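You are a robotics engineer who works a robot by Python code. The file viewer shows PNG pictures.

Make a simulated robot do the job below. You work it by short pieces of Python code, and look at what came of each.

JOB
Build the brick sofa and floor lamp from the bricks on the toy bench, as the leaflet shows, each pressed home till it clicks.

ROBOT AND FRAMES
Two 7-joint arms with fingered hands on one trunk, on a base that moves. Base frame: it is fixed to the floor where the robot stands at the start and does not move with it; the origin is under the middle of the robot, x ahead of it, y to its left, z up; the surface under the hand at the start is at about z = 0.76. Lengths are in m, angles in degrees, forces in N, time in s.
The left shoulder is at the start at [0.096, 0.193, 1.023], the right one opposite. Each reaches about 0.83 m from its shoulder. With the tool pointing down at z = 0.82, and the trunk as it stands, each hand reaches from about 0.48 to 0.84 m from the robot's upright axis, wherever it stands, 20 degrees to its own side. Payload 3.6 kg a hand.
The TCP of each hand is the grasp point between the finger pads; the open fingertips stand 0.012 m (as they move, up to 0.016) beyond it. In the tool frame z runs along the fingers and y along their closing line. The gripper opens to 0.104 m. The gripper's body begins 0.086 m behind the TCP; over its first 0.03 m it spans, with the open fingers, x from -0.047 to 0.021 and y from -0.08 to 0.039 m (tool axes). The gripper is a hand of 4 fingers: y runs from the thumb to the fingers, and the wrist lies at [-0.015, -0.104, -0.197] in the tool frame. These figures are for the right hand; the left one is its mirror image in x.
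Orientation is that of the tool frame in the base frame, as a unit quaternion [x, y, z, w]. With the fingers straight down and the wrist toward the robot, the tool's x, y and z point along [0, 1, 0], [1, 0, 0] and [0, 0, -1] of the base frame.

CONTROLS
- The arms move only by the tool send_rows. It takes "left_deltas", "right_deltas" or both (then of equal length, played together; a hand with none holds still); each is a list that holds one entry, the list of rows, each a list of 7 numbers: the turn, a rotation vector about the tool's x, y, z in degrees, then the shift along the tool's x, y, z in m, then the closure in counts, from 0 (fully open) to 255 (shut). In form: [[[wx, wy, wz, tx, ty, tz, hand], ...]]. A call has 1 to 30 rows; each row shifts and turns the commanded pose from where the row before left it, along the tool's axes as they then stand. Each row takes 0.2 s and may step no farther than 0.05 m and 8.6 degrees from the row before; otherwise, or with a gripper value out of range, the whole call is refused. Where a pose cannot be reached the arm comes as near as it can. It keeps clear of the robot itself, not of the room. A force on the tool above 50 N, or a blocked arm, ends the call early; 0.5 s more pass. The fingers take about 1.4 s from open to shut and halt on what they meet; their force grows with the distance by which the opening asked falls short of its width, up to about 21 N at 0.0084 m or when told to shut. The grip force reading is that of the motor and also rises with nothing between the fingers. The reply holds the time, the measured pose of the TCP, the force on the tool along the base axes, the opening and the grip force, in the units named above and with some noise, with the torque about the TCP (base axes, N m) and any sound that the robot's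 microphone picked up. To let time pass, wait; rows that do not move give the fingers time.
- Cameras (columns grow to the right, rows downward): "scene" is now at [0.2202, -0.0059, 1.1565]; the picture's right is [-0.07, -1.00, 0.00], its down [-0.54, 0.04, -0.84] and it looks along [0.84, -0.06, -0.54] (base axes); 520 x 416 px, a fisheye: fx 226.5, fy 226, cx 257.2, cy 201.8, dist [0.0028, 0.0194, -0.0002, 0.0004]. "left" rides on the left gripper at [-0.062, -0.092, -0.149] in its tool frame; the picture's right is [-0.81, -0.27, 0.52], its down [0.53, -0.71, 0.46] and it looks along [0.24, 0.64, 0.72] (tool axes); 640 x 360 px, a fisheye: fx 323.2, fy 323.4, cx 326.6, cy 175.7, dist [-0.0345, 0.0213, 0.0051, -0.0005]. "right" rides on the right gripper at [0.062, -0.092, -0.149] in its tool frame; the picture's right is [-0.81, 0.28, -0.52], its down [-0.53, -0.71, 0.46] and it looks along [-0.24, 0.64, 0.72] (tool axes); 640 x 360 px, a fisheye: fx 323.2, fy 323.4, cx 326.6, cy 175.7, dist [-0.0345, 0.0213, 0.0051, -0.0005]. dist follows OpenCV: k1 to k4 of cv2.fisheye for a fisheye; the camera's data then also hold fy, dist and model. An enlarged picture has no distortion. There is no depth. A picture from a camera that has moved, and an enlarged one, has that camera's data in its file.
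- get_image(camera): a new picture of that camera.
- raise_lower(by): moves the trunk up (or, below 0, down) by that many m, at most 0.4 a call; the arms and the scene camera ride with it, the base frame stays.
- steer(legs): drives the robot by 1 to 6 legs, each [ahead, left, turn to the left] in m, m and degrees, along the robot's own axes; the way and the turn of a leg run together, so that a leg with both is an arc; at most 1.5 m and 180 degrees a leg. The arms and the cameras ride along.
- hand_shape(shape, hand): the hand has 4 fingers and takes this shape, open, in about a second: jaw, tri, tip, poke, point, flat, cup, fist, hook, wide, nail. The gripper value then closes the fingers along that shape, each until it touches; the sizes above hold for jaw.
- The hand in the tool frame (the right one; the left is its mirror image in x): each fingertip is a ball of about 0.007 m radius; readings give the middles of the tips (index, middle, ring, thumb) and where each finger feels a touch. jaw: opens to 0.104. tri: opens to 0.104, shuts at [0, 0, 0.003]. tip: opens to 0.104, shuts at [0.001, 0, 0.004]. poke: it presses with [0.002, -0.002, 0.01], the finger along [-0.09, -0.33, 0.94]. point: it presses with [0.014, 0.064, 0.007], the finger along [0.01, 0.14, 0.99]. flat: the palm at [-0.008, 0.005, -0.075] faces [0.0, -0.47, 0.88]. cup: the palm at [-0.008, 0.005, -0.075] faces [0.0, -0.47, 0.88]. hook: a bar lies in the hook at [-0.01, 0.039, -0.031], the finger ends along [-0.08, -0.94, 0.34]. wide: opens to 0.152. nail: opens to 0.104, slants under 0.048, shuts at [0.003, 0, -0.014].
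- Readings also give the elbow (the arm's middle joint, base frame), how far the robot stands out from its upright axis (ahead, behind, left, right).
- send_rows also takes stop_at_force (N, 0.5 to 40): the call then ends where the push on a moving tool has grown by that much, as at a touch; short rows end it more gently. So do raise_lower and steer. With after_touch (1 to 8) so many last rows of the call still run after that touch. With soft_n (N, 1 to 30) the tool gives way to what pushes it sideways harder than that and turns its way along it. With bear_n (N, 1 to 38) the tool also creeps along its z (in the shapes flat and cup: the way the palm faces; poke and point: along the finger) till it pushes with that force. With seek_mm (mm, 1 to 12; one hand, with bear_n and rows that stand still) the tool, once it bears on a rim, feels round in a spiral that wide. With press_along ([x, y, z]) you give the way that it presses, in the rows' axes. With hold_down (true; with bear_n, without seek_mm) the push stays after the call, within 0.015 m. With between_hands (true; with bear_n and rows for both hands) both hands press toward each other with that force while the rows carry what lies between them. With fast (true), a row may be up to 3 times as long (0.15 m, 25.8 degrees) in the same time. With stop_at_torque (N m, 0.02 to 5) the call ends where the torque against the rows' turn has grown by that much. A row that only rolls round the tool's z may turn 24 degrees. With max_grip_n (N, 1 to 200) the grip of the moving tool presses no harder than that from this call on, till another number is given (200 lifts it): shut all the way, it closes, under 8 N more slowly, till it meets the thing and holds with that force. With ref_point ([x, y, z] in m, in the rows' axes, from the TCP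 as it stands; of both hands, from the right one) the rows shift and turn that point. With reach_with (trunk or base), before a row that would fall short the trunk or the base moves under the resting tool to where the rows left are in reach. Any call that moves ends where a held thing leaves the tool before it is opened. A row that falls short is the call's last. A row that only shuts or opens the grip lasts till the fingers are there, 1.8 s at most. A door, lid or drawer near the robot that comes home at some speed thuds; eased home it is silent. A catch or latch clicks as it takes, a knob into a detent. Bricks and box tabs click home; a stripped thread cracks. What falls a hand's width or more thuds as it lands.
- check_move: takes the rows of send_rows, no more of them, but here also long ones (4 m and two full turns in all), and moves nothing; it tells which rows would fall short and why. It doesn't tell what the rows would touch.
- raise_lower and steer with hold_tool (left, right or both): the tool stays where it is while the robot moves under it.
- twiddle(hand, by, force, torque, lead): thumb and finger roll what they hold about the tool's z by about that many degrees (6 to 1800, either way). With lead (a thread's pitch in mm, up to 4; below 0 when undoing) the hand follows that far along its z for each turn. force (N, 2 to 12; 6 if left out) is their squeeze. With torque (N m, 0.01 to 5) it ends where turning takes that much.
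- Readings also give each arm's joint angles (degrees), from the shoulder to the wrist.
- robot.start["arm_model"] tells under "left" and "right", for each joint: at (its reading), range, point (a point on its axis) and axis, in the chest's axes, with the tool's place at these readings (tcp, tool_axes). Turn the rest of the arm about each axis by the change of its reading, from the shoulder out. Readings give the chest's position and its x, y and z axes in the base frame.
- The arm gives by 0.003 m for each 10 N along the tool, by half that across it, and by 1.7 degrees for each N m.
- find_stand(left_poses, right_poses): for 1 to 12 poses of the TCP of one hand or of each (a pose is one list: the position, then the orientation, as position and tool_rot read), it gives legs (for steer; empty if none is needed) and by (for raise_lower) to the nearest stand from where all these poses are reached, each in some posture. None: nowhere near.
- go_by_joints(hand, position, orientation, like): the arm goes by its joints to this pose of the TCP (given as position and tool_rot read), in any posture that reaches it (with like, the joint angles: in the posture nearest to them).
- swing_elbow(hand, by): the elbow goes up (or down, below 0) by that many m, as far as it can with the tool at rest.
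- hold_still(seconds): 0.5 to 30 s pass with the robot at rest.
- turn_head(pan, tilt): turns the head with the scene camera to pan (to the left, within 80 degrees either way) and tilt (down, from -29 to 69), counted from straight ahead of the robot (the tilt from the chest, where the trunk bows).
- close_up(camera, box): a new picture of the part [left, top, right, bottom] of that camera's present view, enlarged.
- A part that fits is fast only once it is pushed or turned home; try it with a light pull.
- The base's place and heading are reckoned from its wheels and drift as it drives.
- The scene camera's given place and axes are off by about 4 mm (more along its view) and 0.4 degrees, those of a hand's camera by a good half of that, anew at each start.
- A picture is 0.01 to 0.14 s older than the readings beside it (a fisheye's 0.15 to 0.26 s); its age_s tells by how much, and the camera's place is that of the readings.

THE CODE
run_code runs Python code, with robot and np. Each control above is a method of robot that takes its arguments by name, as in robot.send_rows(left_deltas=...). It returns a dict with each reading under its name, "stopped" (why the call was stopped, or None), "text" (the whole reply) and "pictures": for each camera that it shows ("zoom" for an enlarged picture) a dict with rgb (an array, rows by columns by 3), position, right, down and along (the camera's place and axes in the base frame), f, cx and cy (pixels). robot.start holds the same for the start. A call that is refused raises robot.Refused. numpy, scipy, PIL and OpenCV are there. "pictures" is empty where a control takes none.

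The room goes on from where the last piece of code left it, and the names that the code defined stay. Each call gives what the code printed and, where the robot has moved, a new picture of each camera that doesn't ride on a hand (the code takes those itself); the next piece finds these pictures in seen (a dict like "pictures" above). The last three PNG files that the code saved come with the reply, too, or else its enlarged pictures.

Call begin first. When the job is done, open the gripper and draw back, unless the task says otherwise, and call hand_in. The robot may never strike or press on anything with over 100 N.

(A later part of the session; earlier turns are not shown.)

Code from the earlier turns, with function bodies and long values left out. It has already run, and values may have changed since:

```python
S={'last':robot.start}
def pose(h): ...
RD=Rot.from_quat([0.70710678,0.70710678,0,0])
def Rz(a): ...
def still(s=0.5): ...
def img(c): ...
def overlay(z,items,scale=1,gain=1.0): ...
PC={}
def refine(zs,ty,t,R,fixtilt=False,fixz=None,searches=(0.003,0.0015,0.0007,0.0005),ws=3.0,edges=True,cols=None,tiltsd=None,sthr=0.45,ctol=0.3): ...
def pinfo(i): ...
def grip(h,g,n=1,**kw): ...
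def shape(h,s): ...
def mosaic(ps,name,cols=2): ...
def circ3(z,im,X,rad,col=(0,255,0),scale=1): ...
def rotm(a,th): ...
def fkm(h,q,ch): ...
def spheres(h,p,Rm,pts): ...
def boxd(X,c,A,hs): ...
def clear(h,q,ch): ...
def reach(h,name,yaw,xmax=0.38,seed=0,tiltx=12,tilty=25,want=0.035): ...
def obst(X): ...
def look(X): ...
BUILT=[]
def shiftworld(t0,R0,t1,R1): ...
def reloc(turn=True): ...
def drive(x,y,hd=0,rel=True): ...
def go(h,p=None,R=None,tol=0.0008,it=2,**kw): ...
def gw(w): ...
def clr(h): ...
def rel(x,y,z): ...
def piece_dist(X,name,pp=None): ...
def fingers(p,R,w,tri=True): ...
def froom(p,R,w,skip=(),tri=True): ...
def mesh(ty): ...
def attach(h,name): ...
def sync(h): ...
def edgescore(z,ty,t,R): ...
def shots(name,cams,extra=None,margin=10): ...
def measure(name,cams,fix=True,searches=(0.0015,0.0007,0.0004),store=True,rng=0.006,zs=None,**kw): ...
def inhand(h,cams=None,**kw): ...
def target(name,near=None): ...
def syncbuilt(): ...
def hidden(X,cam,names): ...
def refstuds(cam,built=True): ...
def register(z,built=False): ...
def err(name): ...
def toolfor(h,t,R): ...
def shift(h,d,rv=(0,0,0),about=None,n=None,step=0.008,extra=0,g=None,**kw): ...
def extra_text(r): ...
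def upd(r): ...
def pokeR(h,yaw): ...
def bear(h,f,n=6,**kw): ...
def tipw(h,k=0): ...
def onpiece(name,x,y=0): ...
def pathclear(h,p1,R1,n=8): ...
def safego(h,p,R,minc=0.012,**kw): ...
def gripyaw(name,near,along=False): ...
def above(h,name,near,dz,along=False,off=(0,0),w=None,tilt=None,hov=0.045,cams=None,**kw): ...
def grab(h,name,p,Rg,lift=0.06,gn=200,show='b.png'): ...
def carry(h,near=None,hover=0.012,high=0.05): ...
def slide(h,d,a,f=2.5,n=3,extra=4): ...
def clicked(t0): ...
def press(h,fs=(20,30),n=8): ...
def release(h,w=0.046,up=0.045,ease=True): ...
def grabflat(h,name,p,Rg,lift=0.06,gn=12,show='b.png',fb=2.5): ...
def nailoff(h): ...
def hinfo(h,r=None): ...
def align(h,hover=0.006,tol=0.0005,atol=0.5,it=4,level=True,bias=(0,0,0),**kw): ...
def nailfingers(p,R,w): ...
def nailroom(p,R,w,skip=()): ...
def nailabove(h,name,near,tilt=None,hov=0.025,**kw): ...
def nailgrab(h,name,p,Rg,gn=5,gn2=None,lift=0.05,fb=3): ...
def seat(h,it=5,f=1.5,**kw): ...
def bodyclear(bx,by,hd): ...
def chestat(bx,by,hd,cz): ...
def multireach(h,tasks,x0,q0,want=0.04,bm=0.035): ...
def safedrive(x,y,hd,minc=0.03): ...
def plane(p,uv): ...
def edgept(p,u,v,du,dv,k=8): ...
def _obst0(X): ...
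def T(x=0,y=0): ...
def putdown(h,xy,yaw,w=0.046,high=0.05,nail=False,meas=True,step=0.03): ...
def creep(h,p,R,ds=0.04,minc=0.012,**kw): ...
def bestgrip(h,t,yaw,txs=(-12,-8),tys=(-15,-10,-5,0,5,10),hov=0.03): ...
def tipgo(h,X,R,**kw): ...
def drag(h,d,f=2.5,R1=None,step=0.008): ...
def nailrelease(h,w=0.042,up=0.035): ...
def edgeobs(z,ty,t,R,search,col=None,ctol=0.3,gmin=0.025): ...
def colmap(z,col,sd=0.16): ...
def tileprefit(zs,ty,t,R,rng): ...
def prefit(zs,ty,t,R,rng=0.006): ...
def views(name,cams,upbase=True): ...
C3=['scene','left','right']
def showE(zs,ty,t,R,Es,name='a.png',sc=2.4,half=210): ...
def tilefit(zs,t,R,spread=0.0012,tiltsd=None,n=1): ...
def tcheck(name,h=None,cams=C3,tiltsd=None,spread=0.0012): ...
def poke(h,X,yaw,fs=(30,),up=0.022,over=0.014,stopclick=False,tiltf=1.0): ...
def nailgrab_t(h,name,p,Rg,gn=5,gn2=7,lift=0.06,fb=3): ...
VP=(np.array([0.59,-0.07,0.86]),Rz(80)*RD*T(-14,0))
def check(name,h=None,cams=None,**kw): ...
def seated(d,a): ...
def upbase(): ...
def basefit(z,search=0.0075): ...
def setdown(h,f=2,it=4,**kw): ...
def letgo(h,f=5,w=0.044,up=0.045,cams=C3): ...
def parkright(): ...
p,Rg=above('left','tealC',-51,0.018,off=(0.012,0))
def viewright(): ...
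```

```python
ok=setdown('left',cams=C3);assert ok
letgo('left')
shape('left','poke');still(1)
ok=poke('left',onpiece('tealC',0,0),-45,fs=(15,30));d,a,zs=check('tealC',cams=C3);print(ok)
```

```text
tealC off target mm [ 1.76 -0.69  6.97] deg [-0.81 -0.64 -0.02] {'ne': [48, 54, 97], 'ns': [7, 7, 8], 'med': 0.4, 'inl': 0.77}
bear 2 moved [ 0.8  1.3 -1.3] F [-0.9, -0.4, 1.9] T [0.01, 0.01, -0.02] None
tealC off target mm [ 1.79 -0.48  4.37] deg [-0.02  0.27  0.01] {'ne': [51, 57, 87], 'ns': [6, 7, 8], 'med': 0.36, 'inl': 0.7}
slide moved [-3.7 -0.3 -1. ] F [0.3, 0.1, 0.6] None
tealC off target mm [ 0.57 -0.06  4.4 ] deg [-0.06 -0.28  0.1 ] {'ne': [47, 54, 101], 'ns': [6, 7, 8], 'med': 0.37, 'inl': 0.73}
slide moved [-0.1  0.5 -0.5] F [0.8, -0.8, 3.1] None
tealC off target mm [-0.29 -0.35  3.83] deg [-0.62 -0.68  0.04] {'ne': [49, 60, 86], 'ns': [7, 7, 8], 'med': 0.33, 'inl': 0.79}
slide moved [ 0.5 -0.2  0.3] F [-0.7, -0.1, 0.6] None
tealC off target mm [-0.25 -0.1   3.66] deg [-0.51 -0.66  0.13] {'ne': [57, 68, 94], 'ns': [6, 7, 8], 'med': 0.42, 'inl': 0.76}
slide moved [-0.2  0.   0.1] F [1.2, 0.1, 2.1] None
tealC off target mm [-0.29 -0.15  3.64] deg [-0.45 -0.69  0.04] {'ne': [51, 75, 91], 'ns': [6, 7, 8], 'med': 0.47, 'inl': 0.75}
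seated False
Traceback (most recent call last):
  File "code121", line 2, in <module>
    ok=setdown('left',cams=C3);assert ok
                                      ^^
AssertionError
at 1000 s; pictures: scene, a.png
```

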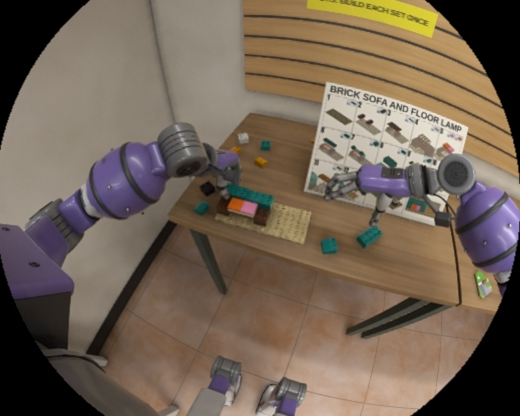

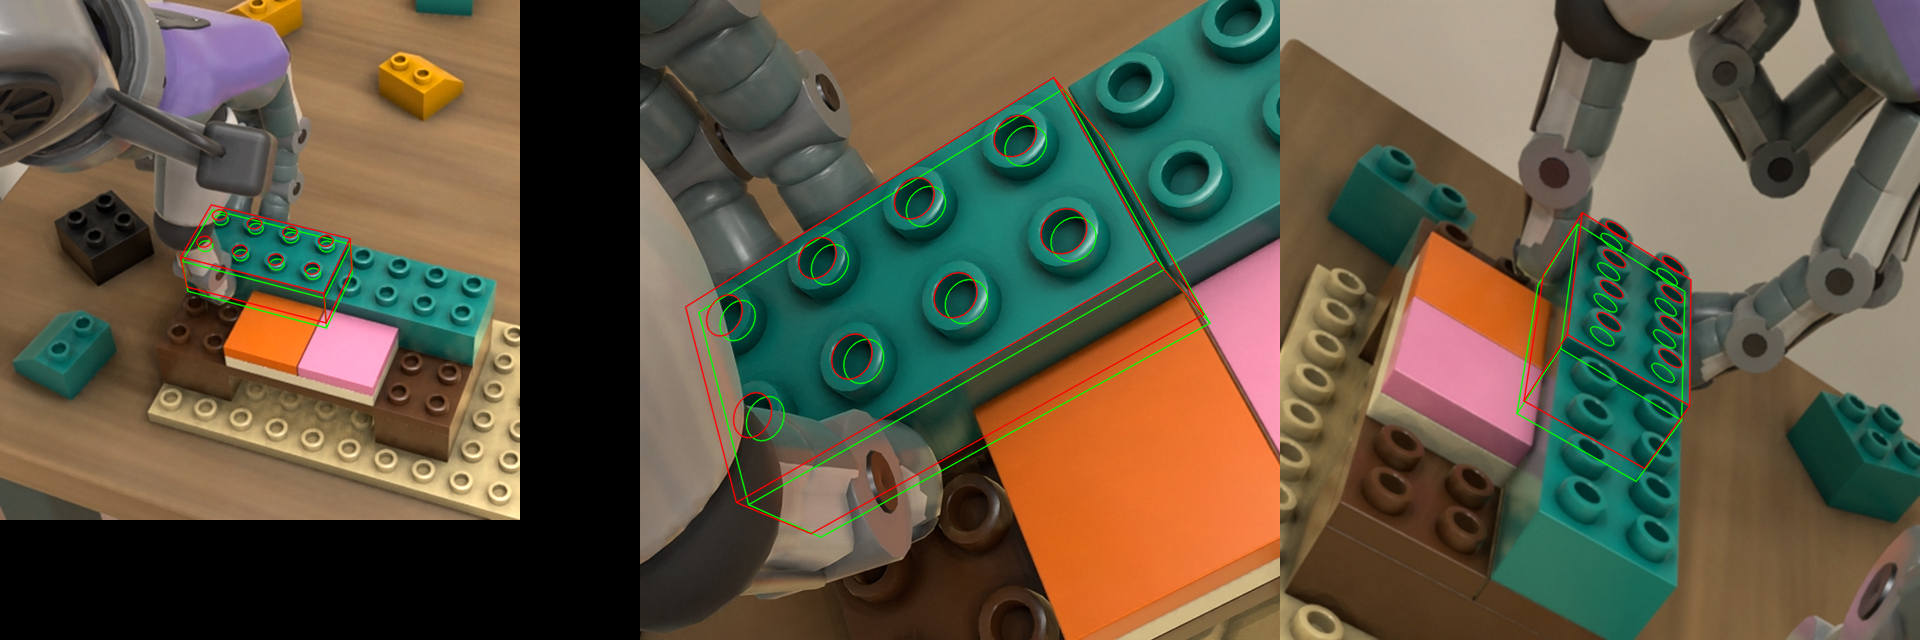

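```python
def seated(d,a): return np.linalg.norm(d[:2])<0.0005 and d[2]<0.00375 and abs(a[2])<0.8
letgo('left')
shape('left','poke');still(1)
ok=poke('left',onpiece('tealC',0,0),-45,fs=(15,30));d,a,zs=check('tealC',cams=C3);print(ok)
```

```text
bear 5 moved [ 0.2 -0.1 -0.6] F [-0.9, 0.3, 6.0] T [0.01, 0.01, -0.01] None
tealC off target mm [-0.31 -0.14  3.39] deg [-0.77 -0.23 -0.09] {'ne': [67, 87, 98], 'ns': [8, 7, 8], 'med': 0.39, 'inl': 0.81}
bear 3 moved [ 0.3  0.2 -8.4] F [0.7, -1.2, 2.7] T [-0.05, -0.04, -0.04] None
  tip vs point [0.4 0.6 7.9]
bear 15 moved [ 0.1 -0.2 -1.1] F [-1.9, 1.3, 15.6] T [-0.07, -0.02, -0.01] None
  tip vs point [0.6 0.4 6.8]
  >> 1021.7 ['heard: click']
bear 30 moved [-1.2  1.  -0.9] F [-4.2, 1.7, 29.4] T [-0.18, -0.02, 0.01] None
  tip vs point [-0.6  1.4  5.9]
  after [-0.38, -0.01, 0.14] [-0.6 -0.7 19.3]
 base moved [-0.96  1.33  0.  ] 0.3 (44, 0.02409205606571163)
tealC off target mm [ 0.07 -0.03 -0.17] deg [-0.11 -0.02 -0.07] {'ne': [134, 105, 87], 'ns': [7, 5, 7], 'med': 0.61, 'inl': 0.73}
True
at 1023 s; pictures: scene, b.png, a.png
```

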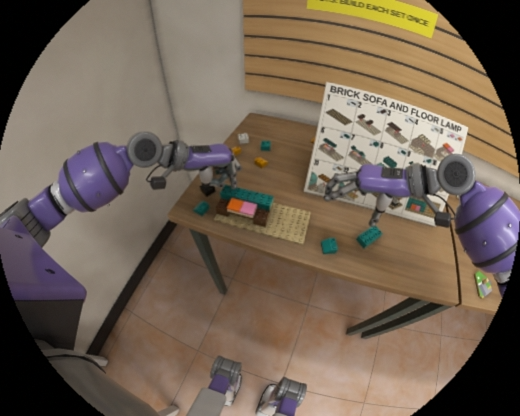

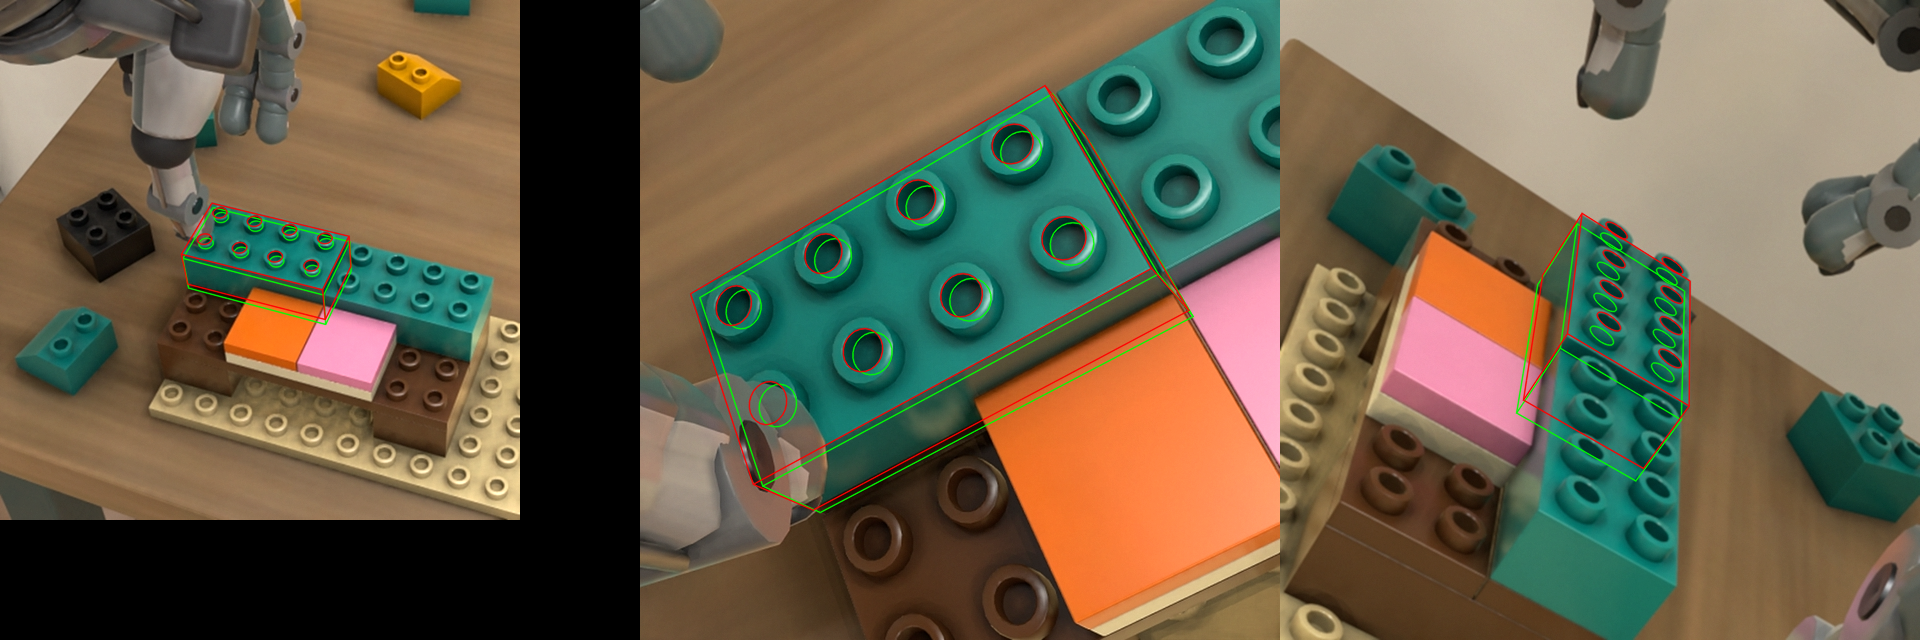

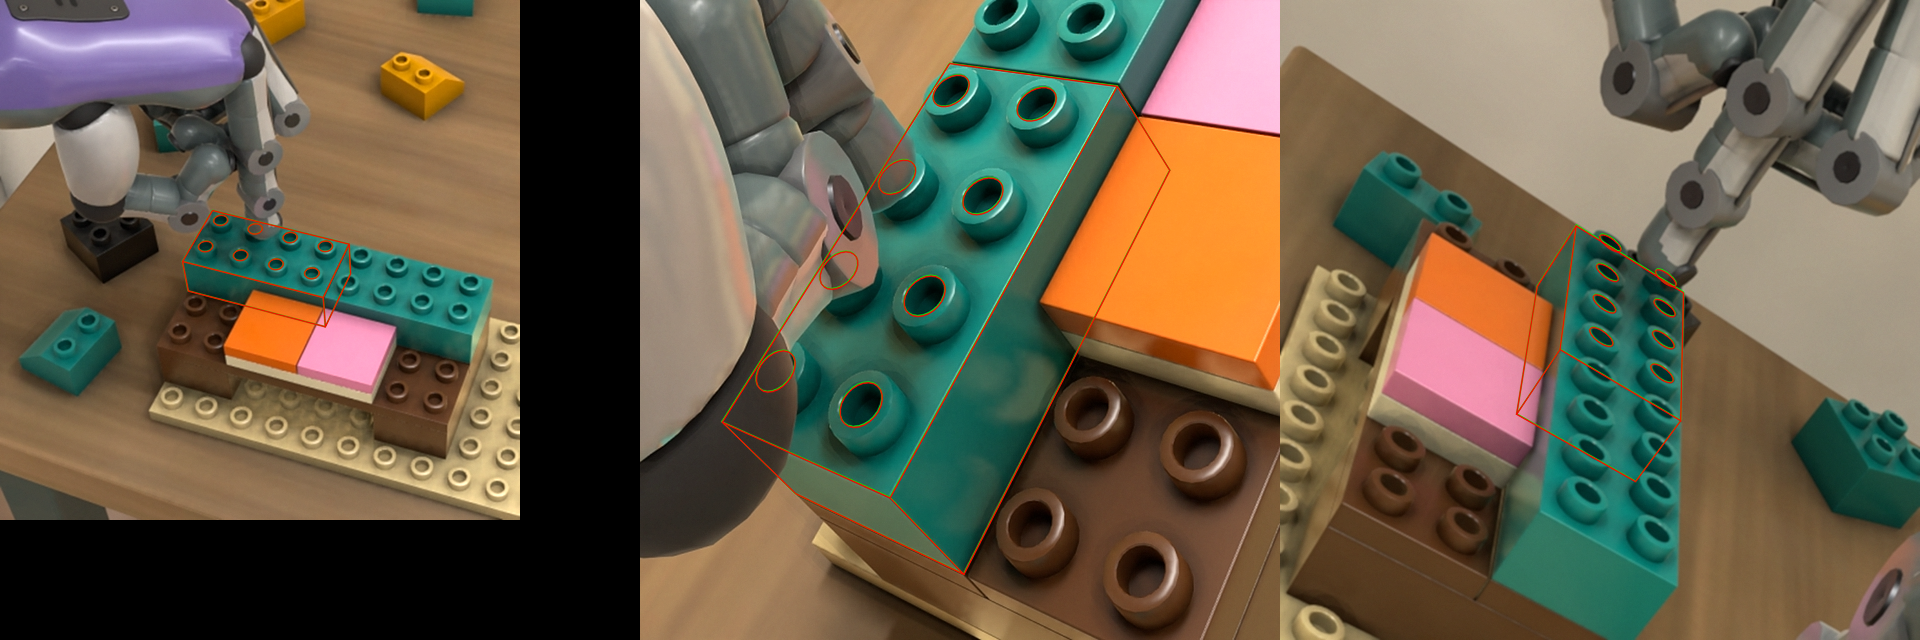

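```python
BUILT.append('tealC');syncbuilt()
def nailhigh(h,name,near,zlow,offx=0.0,gn=8,lift=0.07,hov=0.035):
    if S['last'][h+'_shape']!='nail': shape(h,'nail')
    grip(h,gw(0.044),max_grip_n=200);still()
    def gp():
        ty,t,R=PC[name];Rg=Rz(gripyaw(name,near))*RD;o=nailoff(h);o[0]=0;return t+R.apply([offx,0,0])+[0,0,0.0075+zlow]-Rg.apply(o),Rg
    p,Rg=gp();print('room',nailroom(p,Rg,0.044))
    safego(h,p+[0,0,hov+0.02],Rg,step=0.03,it=0);safego(h,p+[0,0,hov],Rg,step=0.015,it=1);t=PC[name][1]
    zs0,m0=measure(name,[h],store=False)
    if np.linalg.norm(m0[1]-t)>0.005: mosaic([overlay(zs0[0],[m0])],'b.png');raise RuntimeError('piece not where expected')
    PC[name]=list(m0);p,Rg=gp();go(h,p+[0,0,0.012],Rg,step=0.012,it=0);r=go(h,p,Rg,step=0.006,it=2,tol=0.001);print('at',((pose(h)[0]-p)*1000).round(1),r[h+'_mean force'])
    grip(h,255,1,max_grip_n=gn);still(1);hinfo(h);zs1,m1=measure(name,[h]);attach(h,name)
    r=shift(h,[0,0,0.012],step=0.004);r=shift(h,[0,0,lift-0.012],step=0.01);still();hinfo(h)
    zs,m=inhand(h,store=False);mosaic([overlay(zs0[0],[m0],gain=1.3),overlay(zs1[0],[m1],gain=1.3),overlay(zs[0],[m],gain=1.3)],'b.png',3)
safego('left',[0.66,0.28,0.87],Rz(-61)*RD,it=0)
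nailhigh('left','t22A',-61,0.012)
```

```text
room {'t22A': 6.0, 'yslB': 43.5, 'yslA': 45.5}
t22A [0.6959 0.3004 0.7606] d [-0.7 -0.2  0. ] rpy [  0.     0.   -61.77] {'ne': [26], 'ns': [4], 'med': 0.35, 'inl': 0.79}
at [ 0.   0.7 -0.3] [-0.02, 0.05, 0.23]
 w 0.0259 gf 7.9 F [0.02, -0.05, 2.29] tips [[-0.0024, 0.0198, -0.0131], [0.0072, -0.0018, -0.0585], [0.0243, -0.0048, -0.0648], [-0.0019, -0.0218, -0.0152]] touch [[-0.0001, 0.0152, -0.0099], None, None, [-0.0001, -0.0177, -0.0098]]
t22A [0.6948 0.3018 0.7606] d [-1.1   1.42  0.  ] rpy [  0.     0.   -63.01] {'ne': [30], 'ns': [4], 'med': 0.4, 'inl': 0.76}
 w 0.0257 gf 8.0 F [-0.54, -0.09, -0.33] tips [[-0.0024, 0.0198, -0.0131], [0.0072, -0.0018, -0.0585], [0.0243, -0.0048, -0.0648], [-0.0017, -0.0219, -0.0135]] touch [[-0.0009, 0.0146, -0.0101], None, None, [-0.0004, -0.0174, -0.0102]]
t22A [0.699  0.2977 0.8228] d [ 4.27 -2.63 -8.69] rpy [ -0.71  -5.32 -64.36] {'ne': [66], 'ns': [3], 'med': 0.13, 'inl': 0.79}
 in hand [-0.19 -1.39  5.4 ] [-0.03 -0.11 -1.5 ]
at 1041 s; pictures: scene, b.png
```

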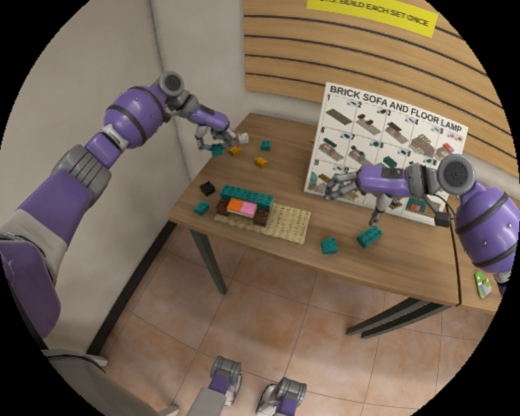

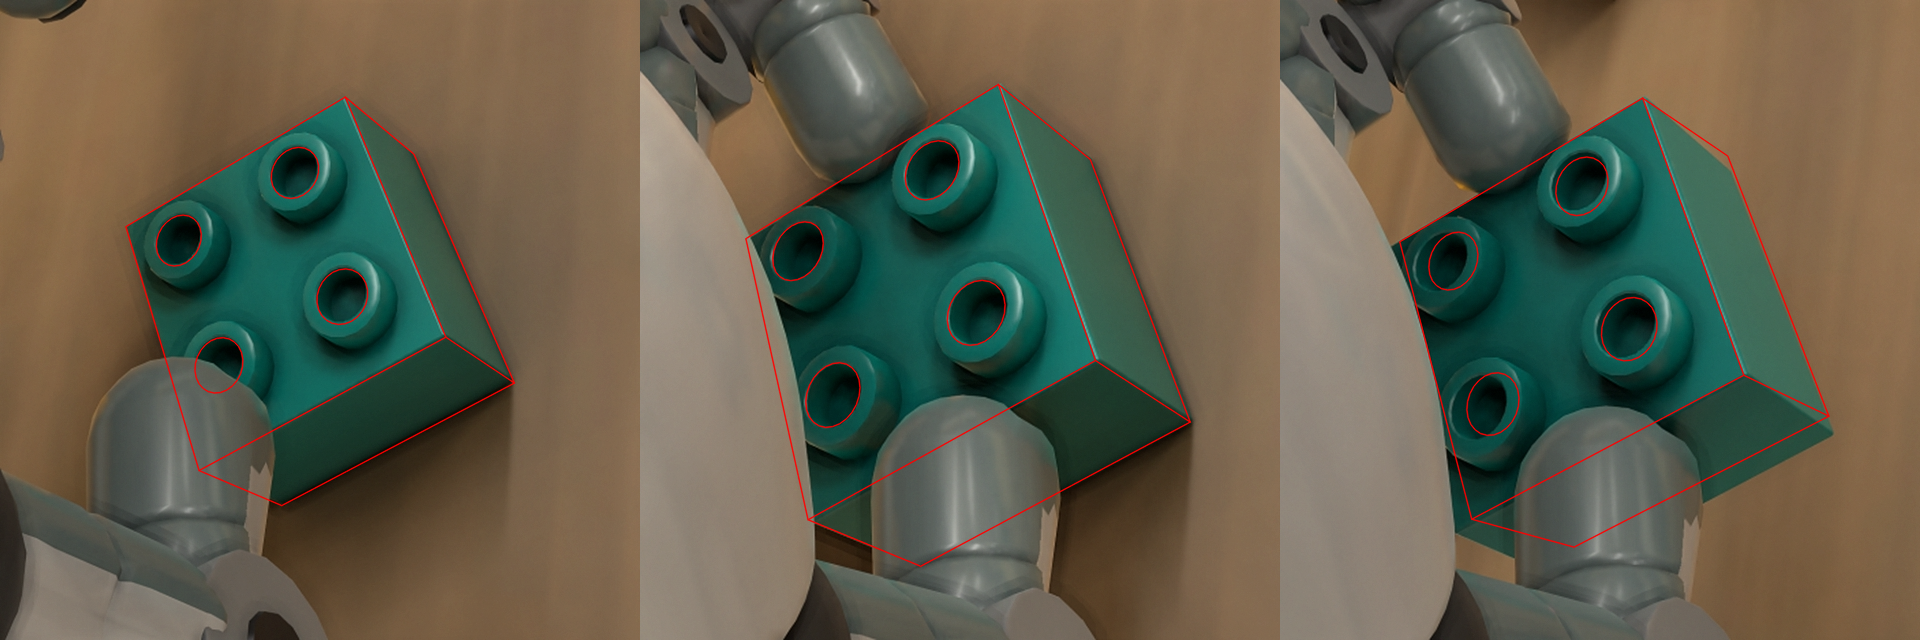

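```python
carry('left',near=-90,hover=0.027,high=0.015)
d,a=align('left',hover=0.025,bias=(-0.0012,0.0012,0),it=3,cams=C3,tol=0.0007,atol=0.8);hinfo('left')
```

```text
[74.9, 55.5, -40.6, 97.7, 97.3, -80.0, -58.1] [0.182 0.283 0.464 0.07 ]
t22A off target mm [-2.6  -0.25 25.68] deg [-1.22 -0.71  0.61] {'ne': [112, 54, 93], 'ns': [4, 4, 2], 'med': 0.42, 'inl': 0.78}
t22A off target mm [-2.43  1.37 24.54] deg [0.35 0.37 1.46] {'ne': [112, 71, 89], 'ns': [4, 4, 2], 'med': 0.5, 'inl': 0.74}
t22A off target mm [-1.24  0.85 24.4 ] deg [0.87 0.46 0.78] {'ne': [113, 74, 91], 'ns': [4, 4, 2], 'med': 0.5, 'inl': 0.69}
 w 0.0253 gf 8.7 F [-0.28, -0.26, 0.13] tips [[-0.0024, 0.0198, -0.0131], [0.0072, -0.0018, -0.0585], [0.0251, -0.0048, -0.0663], [-0.0028, -0.022, -0.0145]] touch [[-0.0002, 0.0143, -0.0098], None, None, [0.0005, -0.0171, -0.009]]
at 1046 s; pictures: scene, a.png
```

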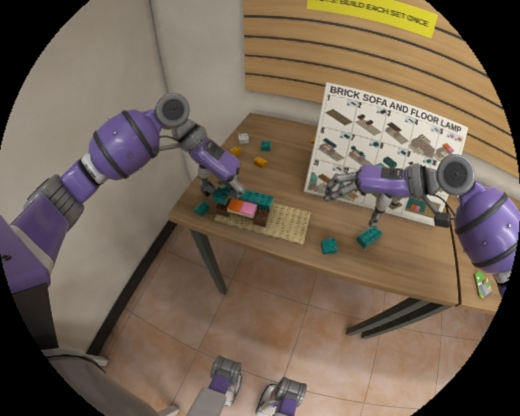

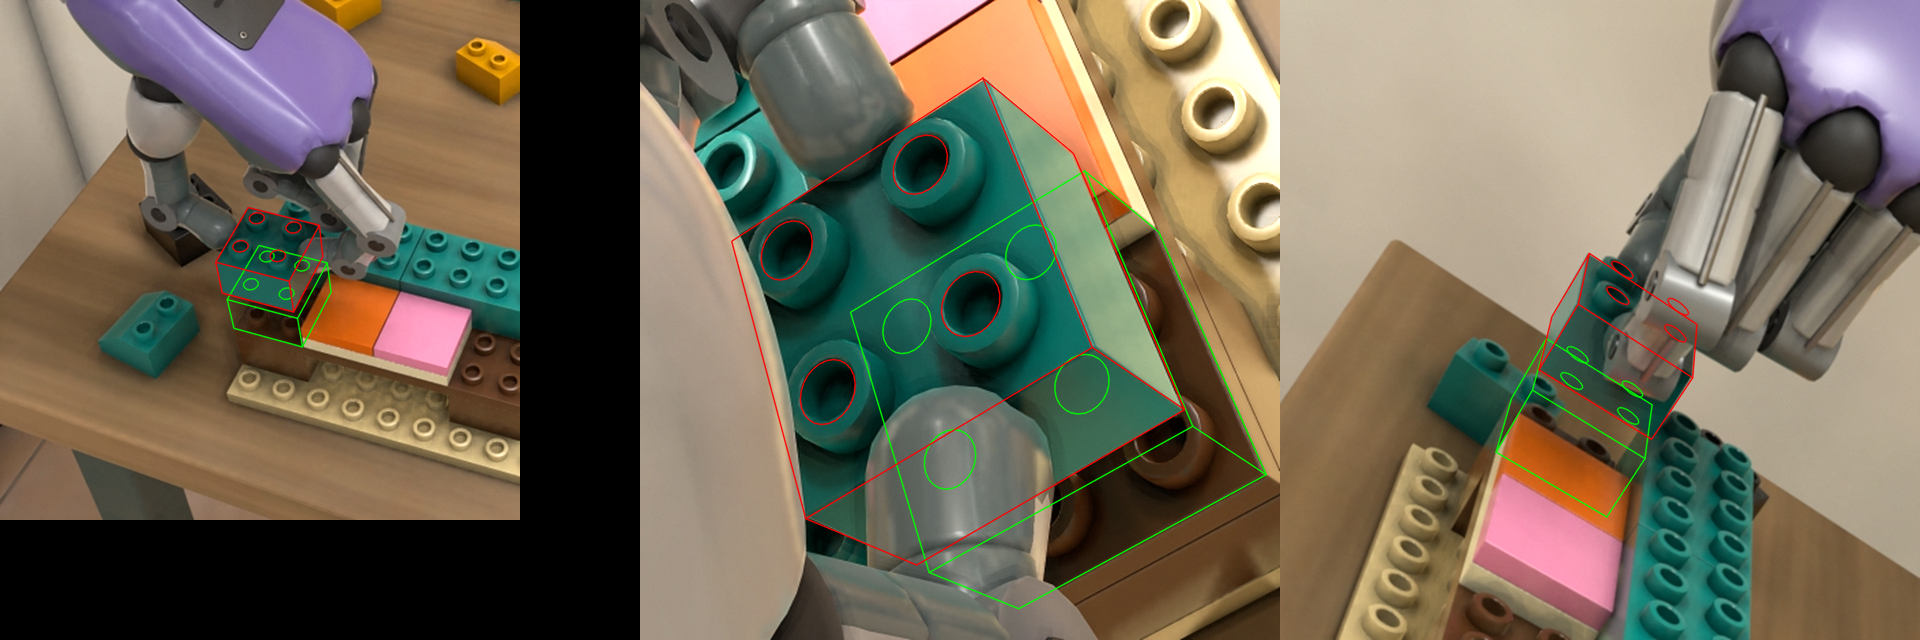

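```python
shift('left',[0,0,-0.009],step=0.003,stop_at_force=3);still();d,a,zs=check('t22A','left',cams=C3)
ok=setdown('left',f=1.5,cams=C3);hinfo('left')
```

```text
t22A off target mm [-1.65  1.6  14.95] deg [ 1.58 -0.49 -0.25] {'ne': [112, 54, 65], 'ns': [4, 4, 2], 'med': 0.53, 'inl': 0.69}
t22A off target mm [-1.29  0.91  7.21] deg [ 1.41 -0.55  0.05] {'ne': [113, 49, 37], 'ns': [4, 4, 2], 'med': 0.57, 'inl': 0.75}
bear 1.5 moved [ 0.1  1.  -3.8] F [0.4, -0.3, 1.2] T [-0.02, 0.03, 0.01] None
t22A off target mm [-1.61  0.96  4.24] deg [ 0.4   1.25 -0.38] {'ne': [112, 47, 37], 'ns': [4, 4, 2], 'med': 0.34, 'inl': 0.81}
slide moved [ 1.4 -2.  -1.2] F [0.0, 0.7, 2.7] None
t22A off target mm [-0.11  0.35  3.43] deg [1.21 1.05 0.42] {'ne': [110, 51, 33], 'ns': [4, 4, 2], 'med': 0.47, 'inl': 0.75}
seated True
 w 0.0253 gf 8.3 F [-0.13, 0.56, 1.48] tips [[-0.0024, 0.0198, -0.0131], [0.0072, -0.0018, -0.0585], [0.0251, -0.0048, -0.0663], [-0.0015, -0.022, -0.0131]] touch [[0.0004, 0.0158, -0.0105], None, None, [-0.0003, -0.0175, -0.0087]]
at 1054 s; pictures: scene, a.png
```

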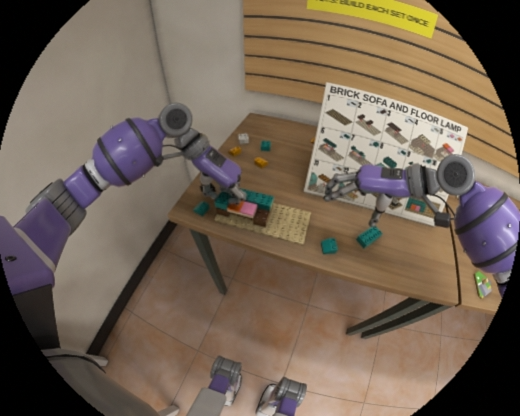

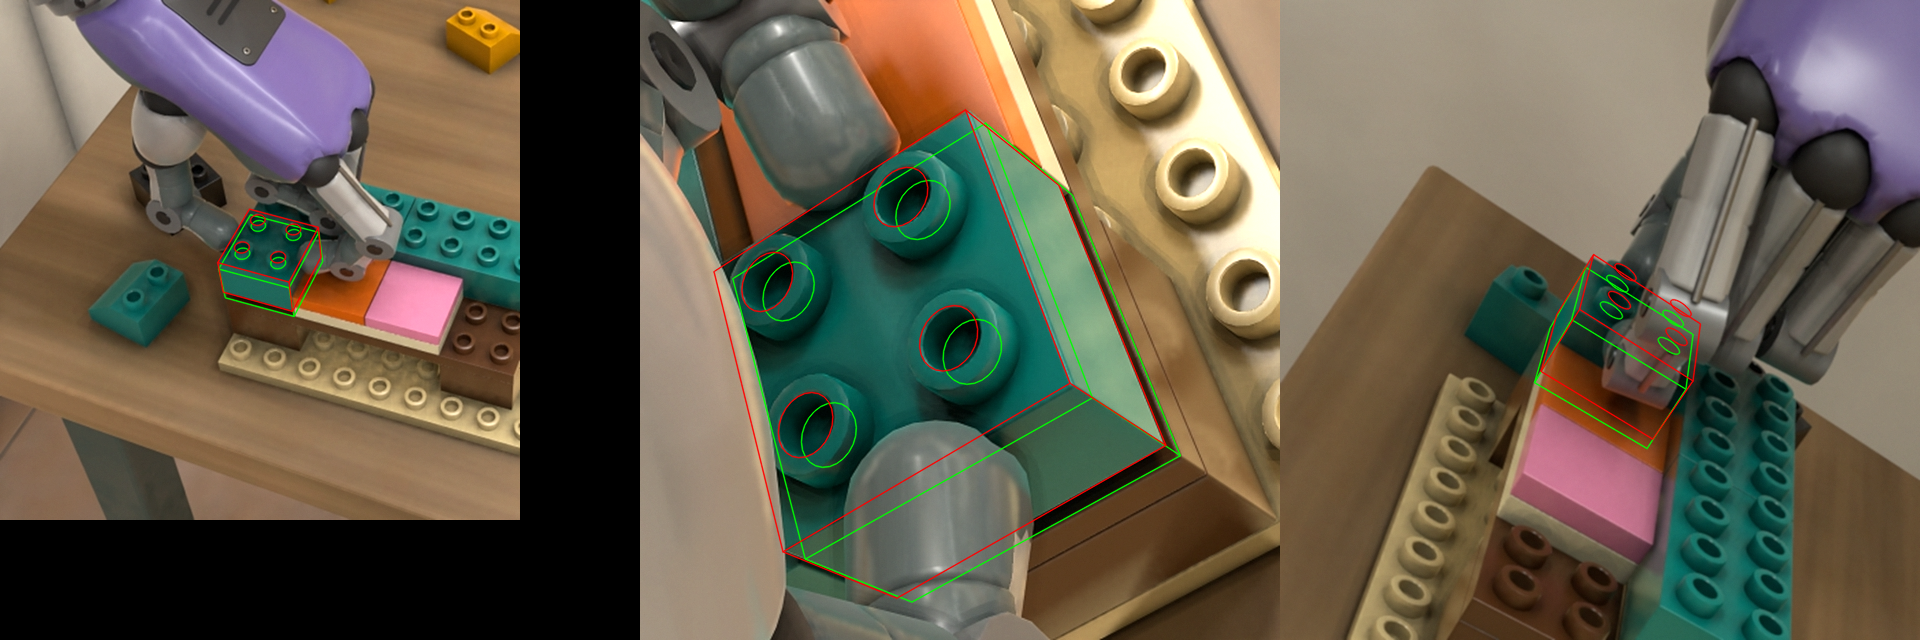

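```python
import inspect
print(BUILT)
print(pose('left'))
```

```text
['brownA', 'brownB', 'plateA', 'plateB', 'tan', 'orange', 'pink', 'tealA', 'tealC']
(array([0.5573, 0.2185, 0.8024]), Rotation.from_matrix(array([[ 0.9996,  0.0279, -0.0103],
                            [ 0.0281, -0.9994,  0.0199],
                            [-0.0097, -0.0201, -0.9998]])))
at 1054 s; pictures: none, as the robot has not moved
```

```python
import linecache
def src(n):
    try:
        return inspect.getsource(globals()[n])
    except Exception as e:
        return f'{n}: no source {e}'
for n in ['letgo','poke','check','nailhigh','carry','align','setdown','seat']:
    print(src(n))
```

```text
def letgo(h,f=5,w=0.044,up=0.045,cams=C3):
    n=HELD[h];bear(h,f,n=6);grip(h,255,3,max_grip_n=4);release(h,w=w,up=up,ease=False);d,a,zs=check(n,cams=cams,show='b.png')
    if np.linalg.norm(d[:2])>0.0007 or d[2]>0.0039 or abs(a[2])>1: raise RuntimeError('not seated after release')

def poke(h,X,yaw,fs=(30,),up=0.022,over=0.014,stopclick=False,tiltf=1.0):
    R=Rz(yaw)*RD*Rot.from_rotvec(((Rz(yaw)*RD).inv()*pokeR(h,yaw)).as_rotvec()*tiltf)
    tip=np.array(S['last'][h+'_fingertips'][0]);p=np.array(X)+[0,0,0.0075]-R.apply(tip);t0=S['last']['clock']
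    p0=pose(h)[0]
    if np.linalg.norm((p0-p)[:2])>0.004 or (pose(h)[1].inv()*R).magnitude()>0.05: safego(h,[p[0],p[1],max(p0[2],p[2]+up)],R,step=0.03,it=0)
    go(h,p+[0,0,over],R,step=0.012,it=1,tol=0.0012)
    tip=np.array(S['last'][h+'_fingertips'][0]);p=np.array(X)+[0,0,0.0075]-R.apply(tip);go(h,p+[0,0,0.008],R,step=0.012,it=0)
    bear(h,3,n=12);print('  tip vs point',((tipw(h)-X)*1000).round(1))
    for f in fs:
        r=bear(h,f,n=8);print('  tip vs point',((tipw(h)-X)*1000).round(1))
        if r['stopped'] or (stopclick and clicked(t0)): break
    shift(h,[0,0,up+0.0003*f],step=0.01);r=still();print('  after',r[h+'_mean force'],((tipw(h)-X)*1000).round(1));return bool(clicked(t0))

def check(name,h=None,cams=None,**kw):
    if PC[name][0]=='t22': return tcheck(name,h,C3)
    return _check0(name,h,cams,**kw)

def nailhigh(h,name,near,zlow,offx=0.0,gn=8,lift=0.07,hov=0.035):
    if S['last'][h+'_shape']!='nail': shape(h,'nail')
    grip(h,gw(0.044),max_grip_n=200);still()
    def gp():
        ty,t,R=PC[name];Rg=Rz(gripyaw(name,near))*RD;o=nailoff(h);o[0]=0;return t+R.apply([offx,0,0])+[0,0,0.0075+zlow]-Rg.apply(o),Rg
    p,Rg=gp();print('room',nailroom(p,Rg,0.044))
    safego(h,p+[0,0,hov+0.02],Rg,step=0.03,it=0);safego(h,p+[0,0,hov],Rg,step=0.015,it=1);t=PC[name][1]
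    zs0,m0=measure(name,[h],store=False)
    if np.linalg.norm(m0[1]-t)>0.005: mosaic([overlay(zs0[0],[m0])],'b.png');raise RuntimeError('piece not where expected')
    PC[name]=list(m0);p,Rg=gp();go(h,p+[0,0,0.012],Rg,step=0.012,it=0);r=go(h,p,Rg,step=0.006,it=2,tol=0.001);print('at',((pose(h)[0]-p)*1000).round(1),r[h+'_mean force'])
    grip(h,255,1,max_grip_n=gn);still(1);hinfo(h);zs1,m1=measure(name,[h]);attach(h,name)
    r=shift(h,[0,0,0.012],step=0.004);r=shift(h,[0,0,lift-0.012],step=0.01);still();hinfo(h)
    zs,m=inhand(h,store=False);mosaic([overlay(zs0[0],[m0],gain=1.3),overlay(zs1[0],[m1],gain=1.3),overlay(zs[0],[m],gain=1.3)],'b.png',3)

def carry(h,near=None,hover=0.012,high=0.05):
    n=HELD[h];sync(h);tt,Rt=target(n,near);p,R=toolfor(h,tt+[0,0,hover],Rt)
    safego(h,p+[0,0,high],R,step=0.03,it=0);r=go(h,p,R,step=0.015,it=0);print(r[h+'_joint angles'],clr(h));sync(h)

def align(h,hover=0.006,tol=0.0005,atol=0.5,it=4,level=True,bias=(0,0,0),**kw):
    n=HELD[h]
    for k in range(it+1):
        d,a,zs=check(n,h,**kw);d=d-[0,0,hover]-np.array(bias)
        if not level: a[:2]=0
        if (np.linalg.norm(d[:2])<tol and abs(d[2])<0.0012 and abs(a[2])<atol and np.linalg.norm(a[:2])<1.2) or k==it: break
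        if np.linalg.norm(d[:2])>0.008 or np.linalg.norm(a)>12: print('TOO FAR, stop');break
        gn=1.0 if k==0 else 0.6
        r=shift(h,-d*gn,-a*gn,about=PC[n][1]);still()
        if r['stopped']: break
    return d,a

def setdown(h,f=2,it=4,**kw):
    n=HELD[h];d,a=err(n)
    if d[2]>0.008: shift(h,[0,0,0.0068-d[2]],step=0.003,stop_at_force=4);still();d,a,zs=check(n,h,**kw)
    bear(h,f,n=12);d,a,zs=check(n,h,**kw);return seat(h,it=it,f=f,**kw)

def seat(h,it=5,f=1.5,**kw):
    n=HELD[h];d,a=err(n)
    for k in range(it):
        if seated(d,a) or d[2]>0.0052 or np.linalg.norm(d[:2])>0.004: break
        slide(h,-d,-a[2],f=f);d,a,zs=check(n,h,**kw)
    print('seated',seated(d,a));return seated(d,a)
at 1054 s; pictures: none, as the robot has not moved
```

```python
letgo('left',f=3,w=0.042)
shape('left','poke');still(1)
c=poke('left',onpiece('t22A',0,0),-45,fs=(10,22))
print('click',c)
d,a,zs=check('t22A',cams=C3)
```

```text
bear 3 moved [0. 0. 0.] F [-0.3, 1.8, 2.1] T [0.0, 0.0, -0.02] None
t22A off target mm [0.03 0.28 3.  ] deg [ 1.12 -0.1   0.11] {'ne': [106, 27, 113], 'ns': [4, 4, 4], 'med': 0.38, 'inl': 0.73}
bear 3 moved [-0.9 -1.1 -5.2] F [-1.2, 0.5, 3.6] T [0.01, -0.04, -0.01] None
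  tip vs point [ 1.8 -2.   8.4]
bear 10 moved [ 2.1 -0.9 -0.9] F [0.1, 0.5, 10.8] T [-0.01, -0.01, 0.03] None
  tip vs point [ 3.9 -3.   7.5]
  >> 1074.7 ['heard: click']
bear 22 moved [ 0.3  0.1 -3.2] F [-1.4, -0.9, 21.7] T [-0.08, -0.03, -0.02] None
  tip vs point [ 2.  -1.   4.7]
  after [-0.15, -0.05, 0.0] [-0.5 -2.3 21.3]
click True
t22A off target mm [ 0.16  0.02 -0.15] deg [ 0.47 -0.23  0.29] {'ne': [99, 128, 103], 'ns': [3, 3, 4], 'med': 0.27, 'inl': 0.85}
at 1076 s; pictures: scene, b.png, a.png
```

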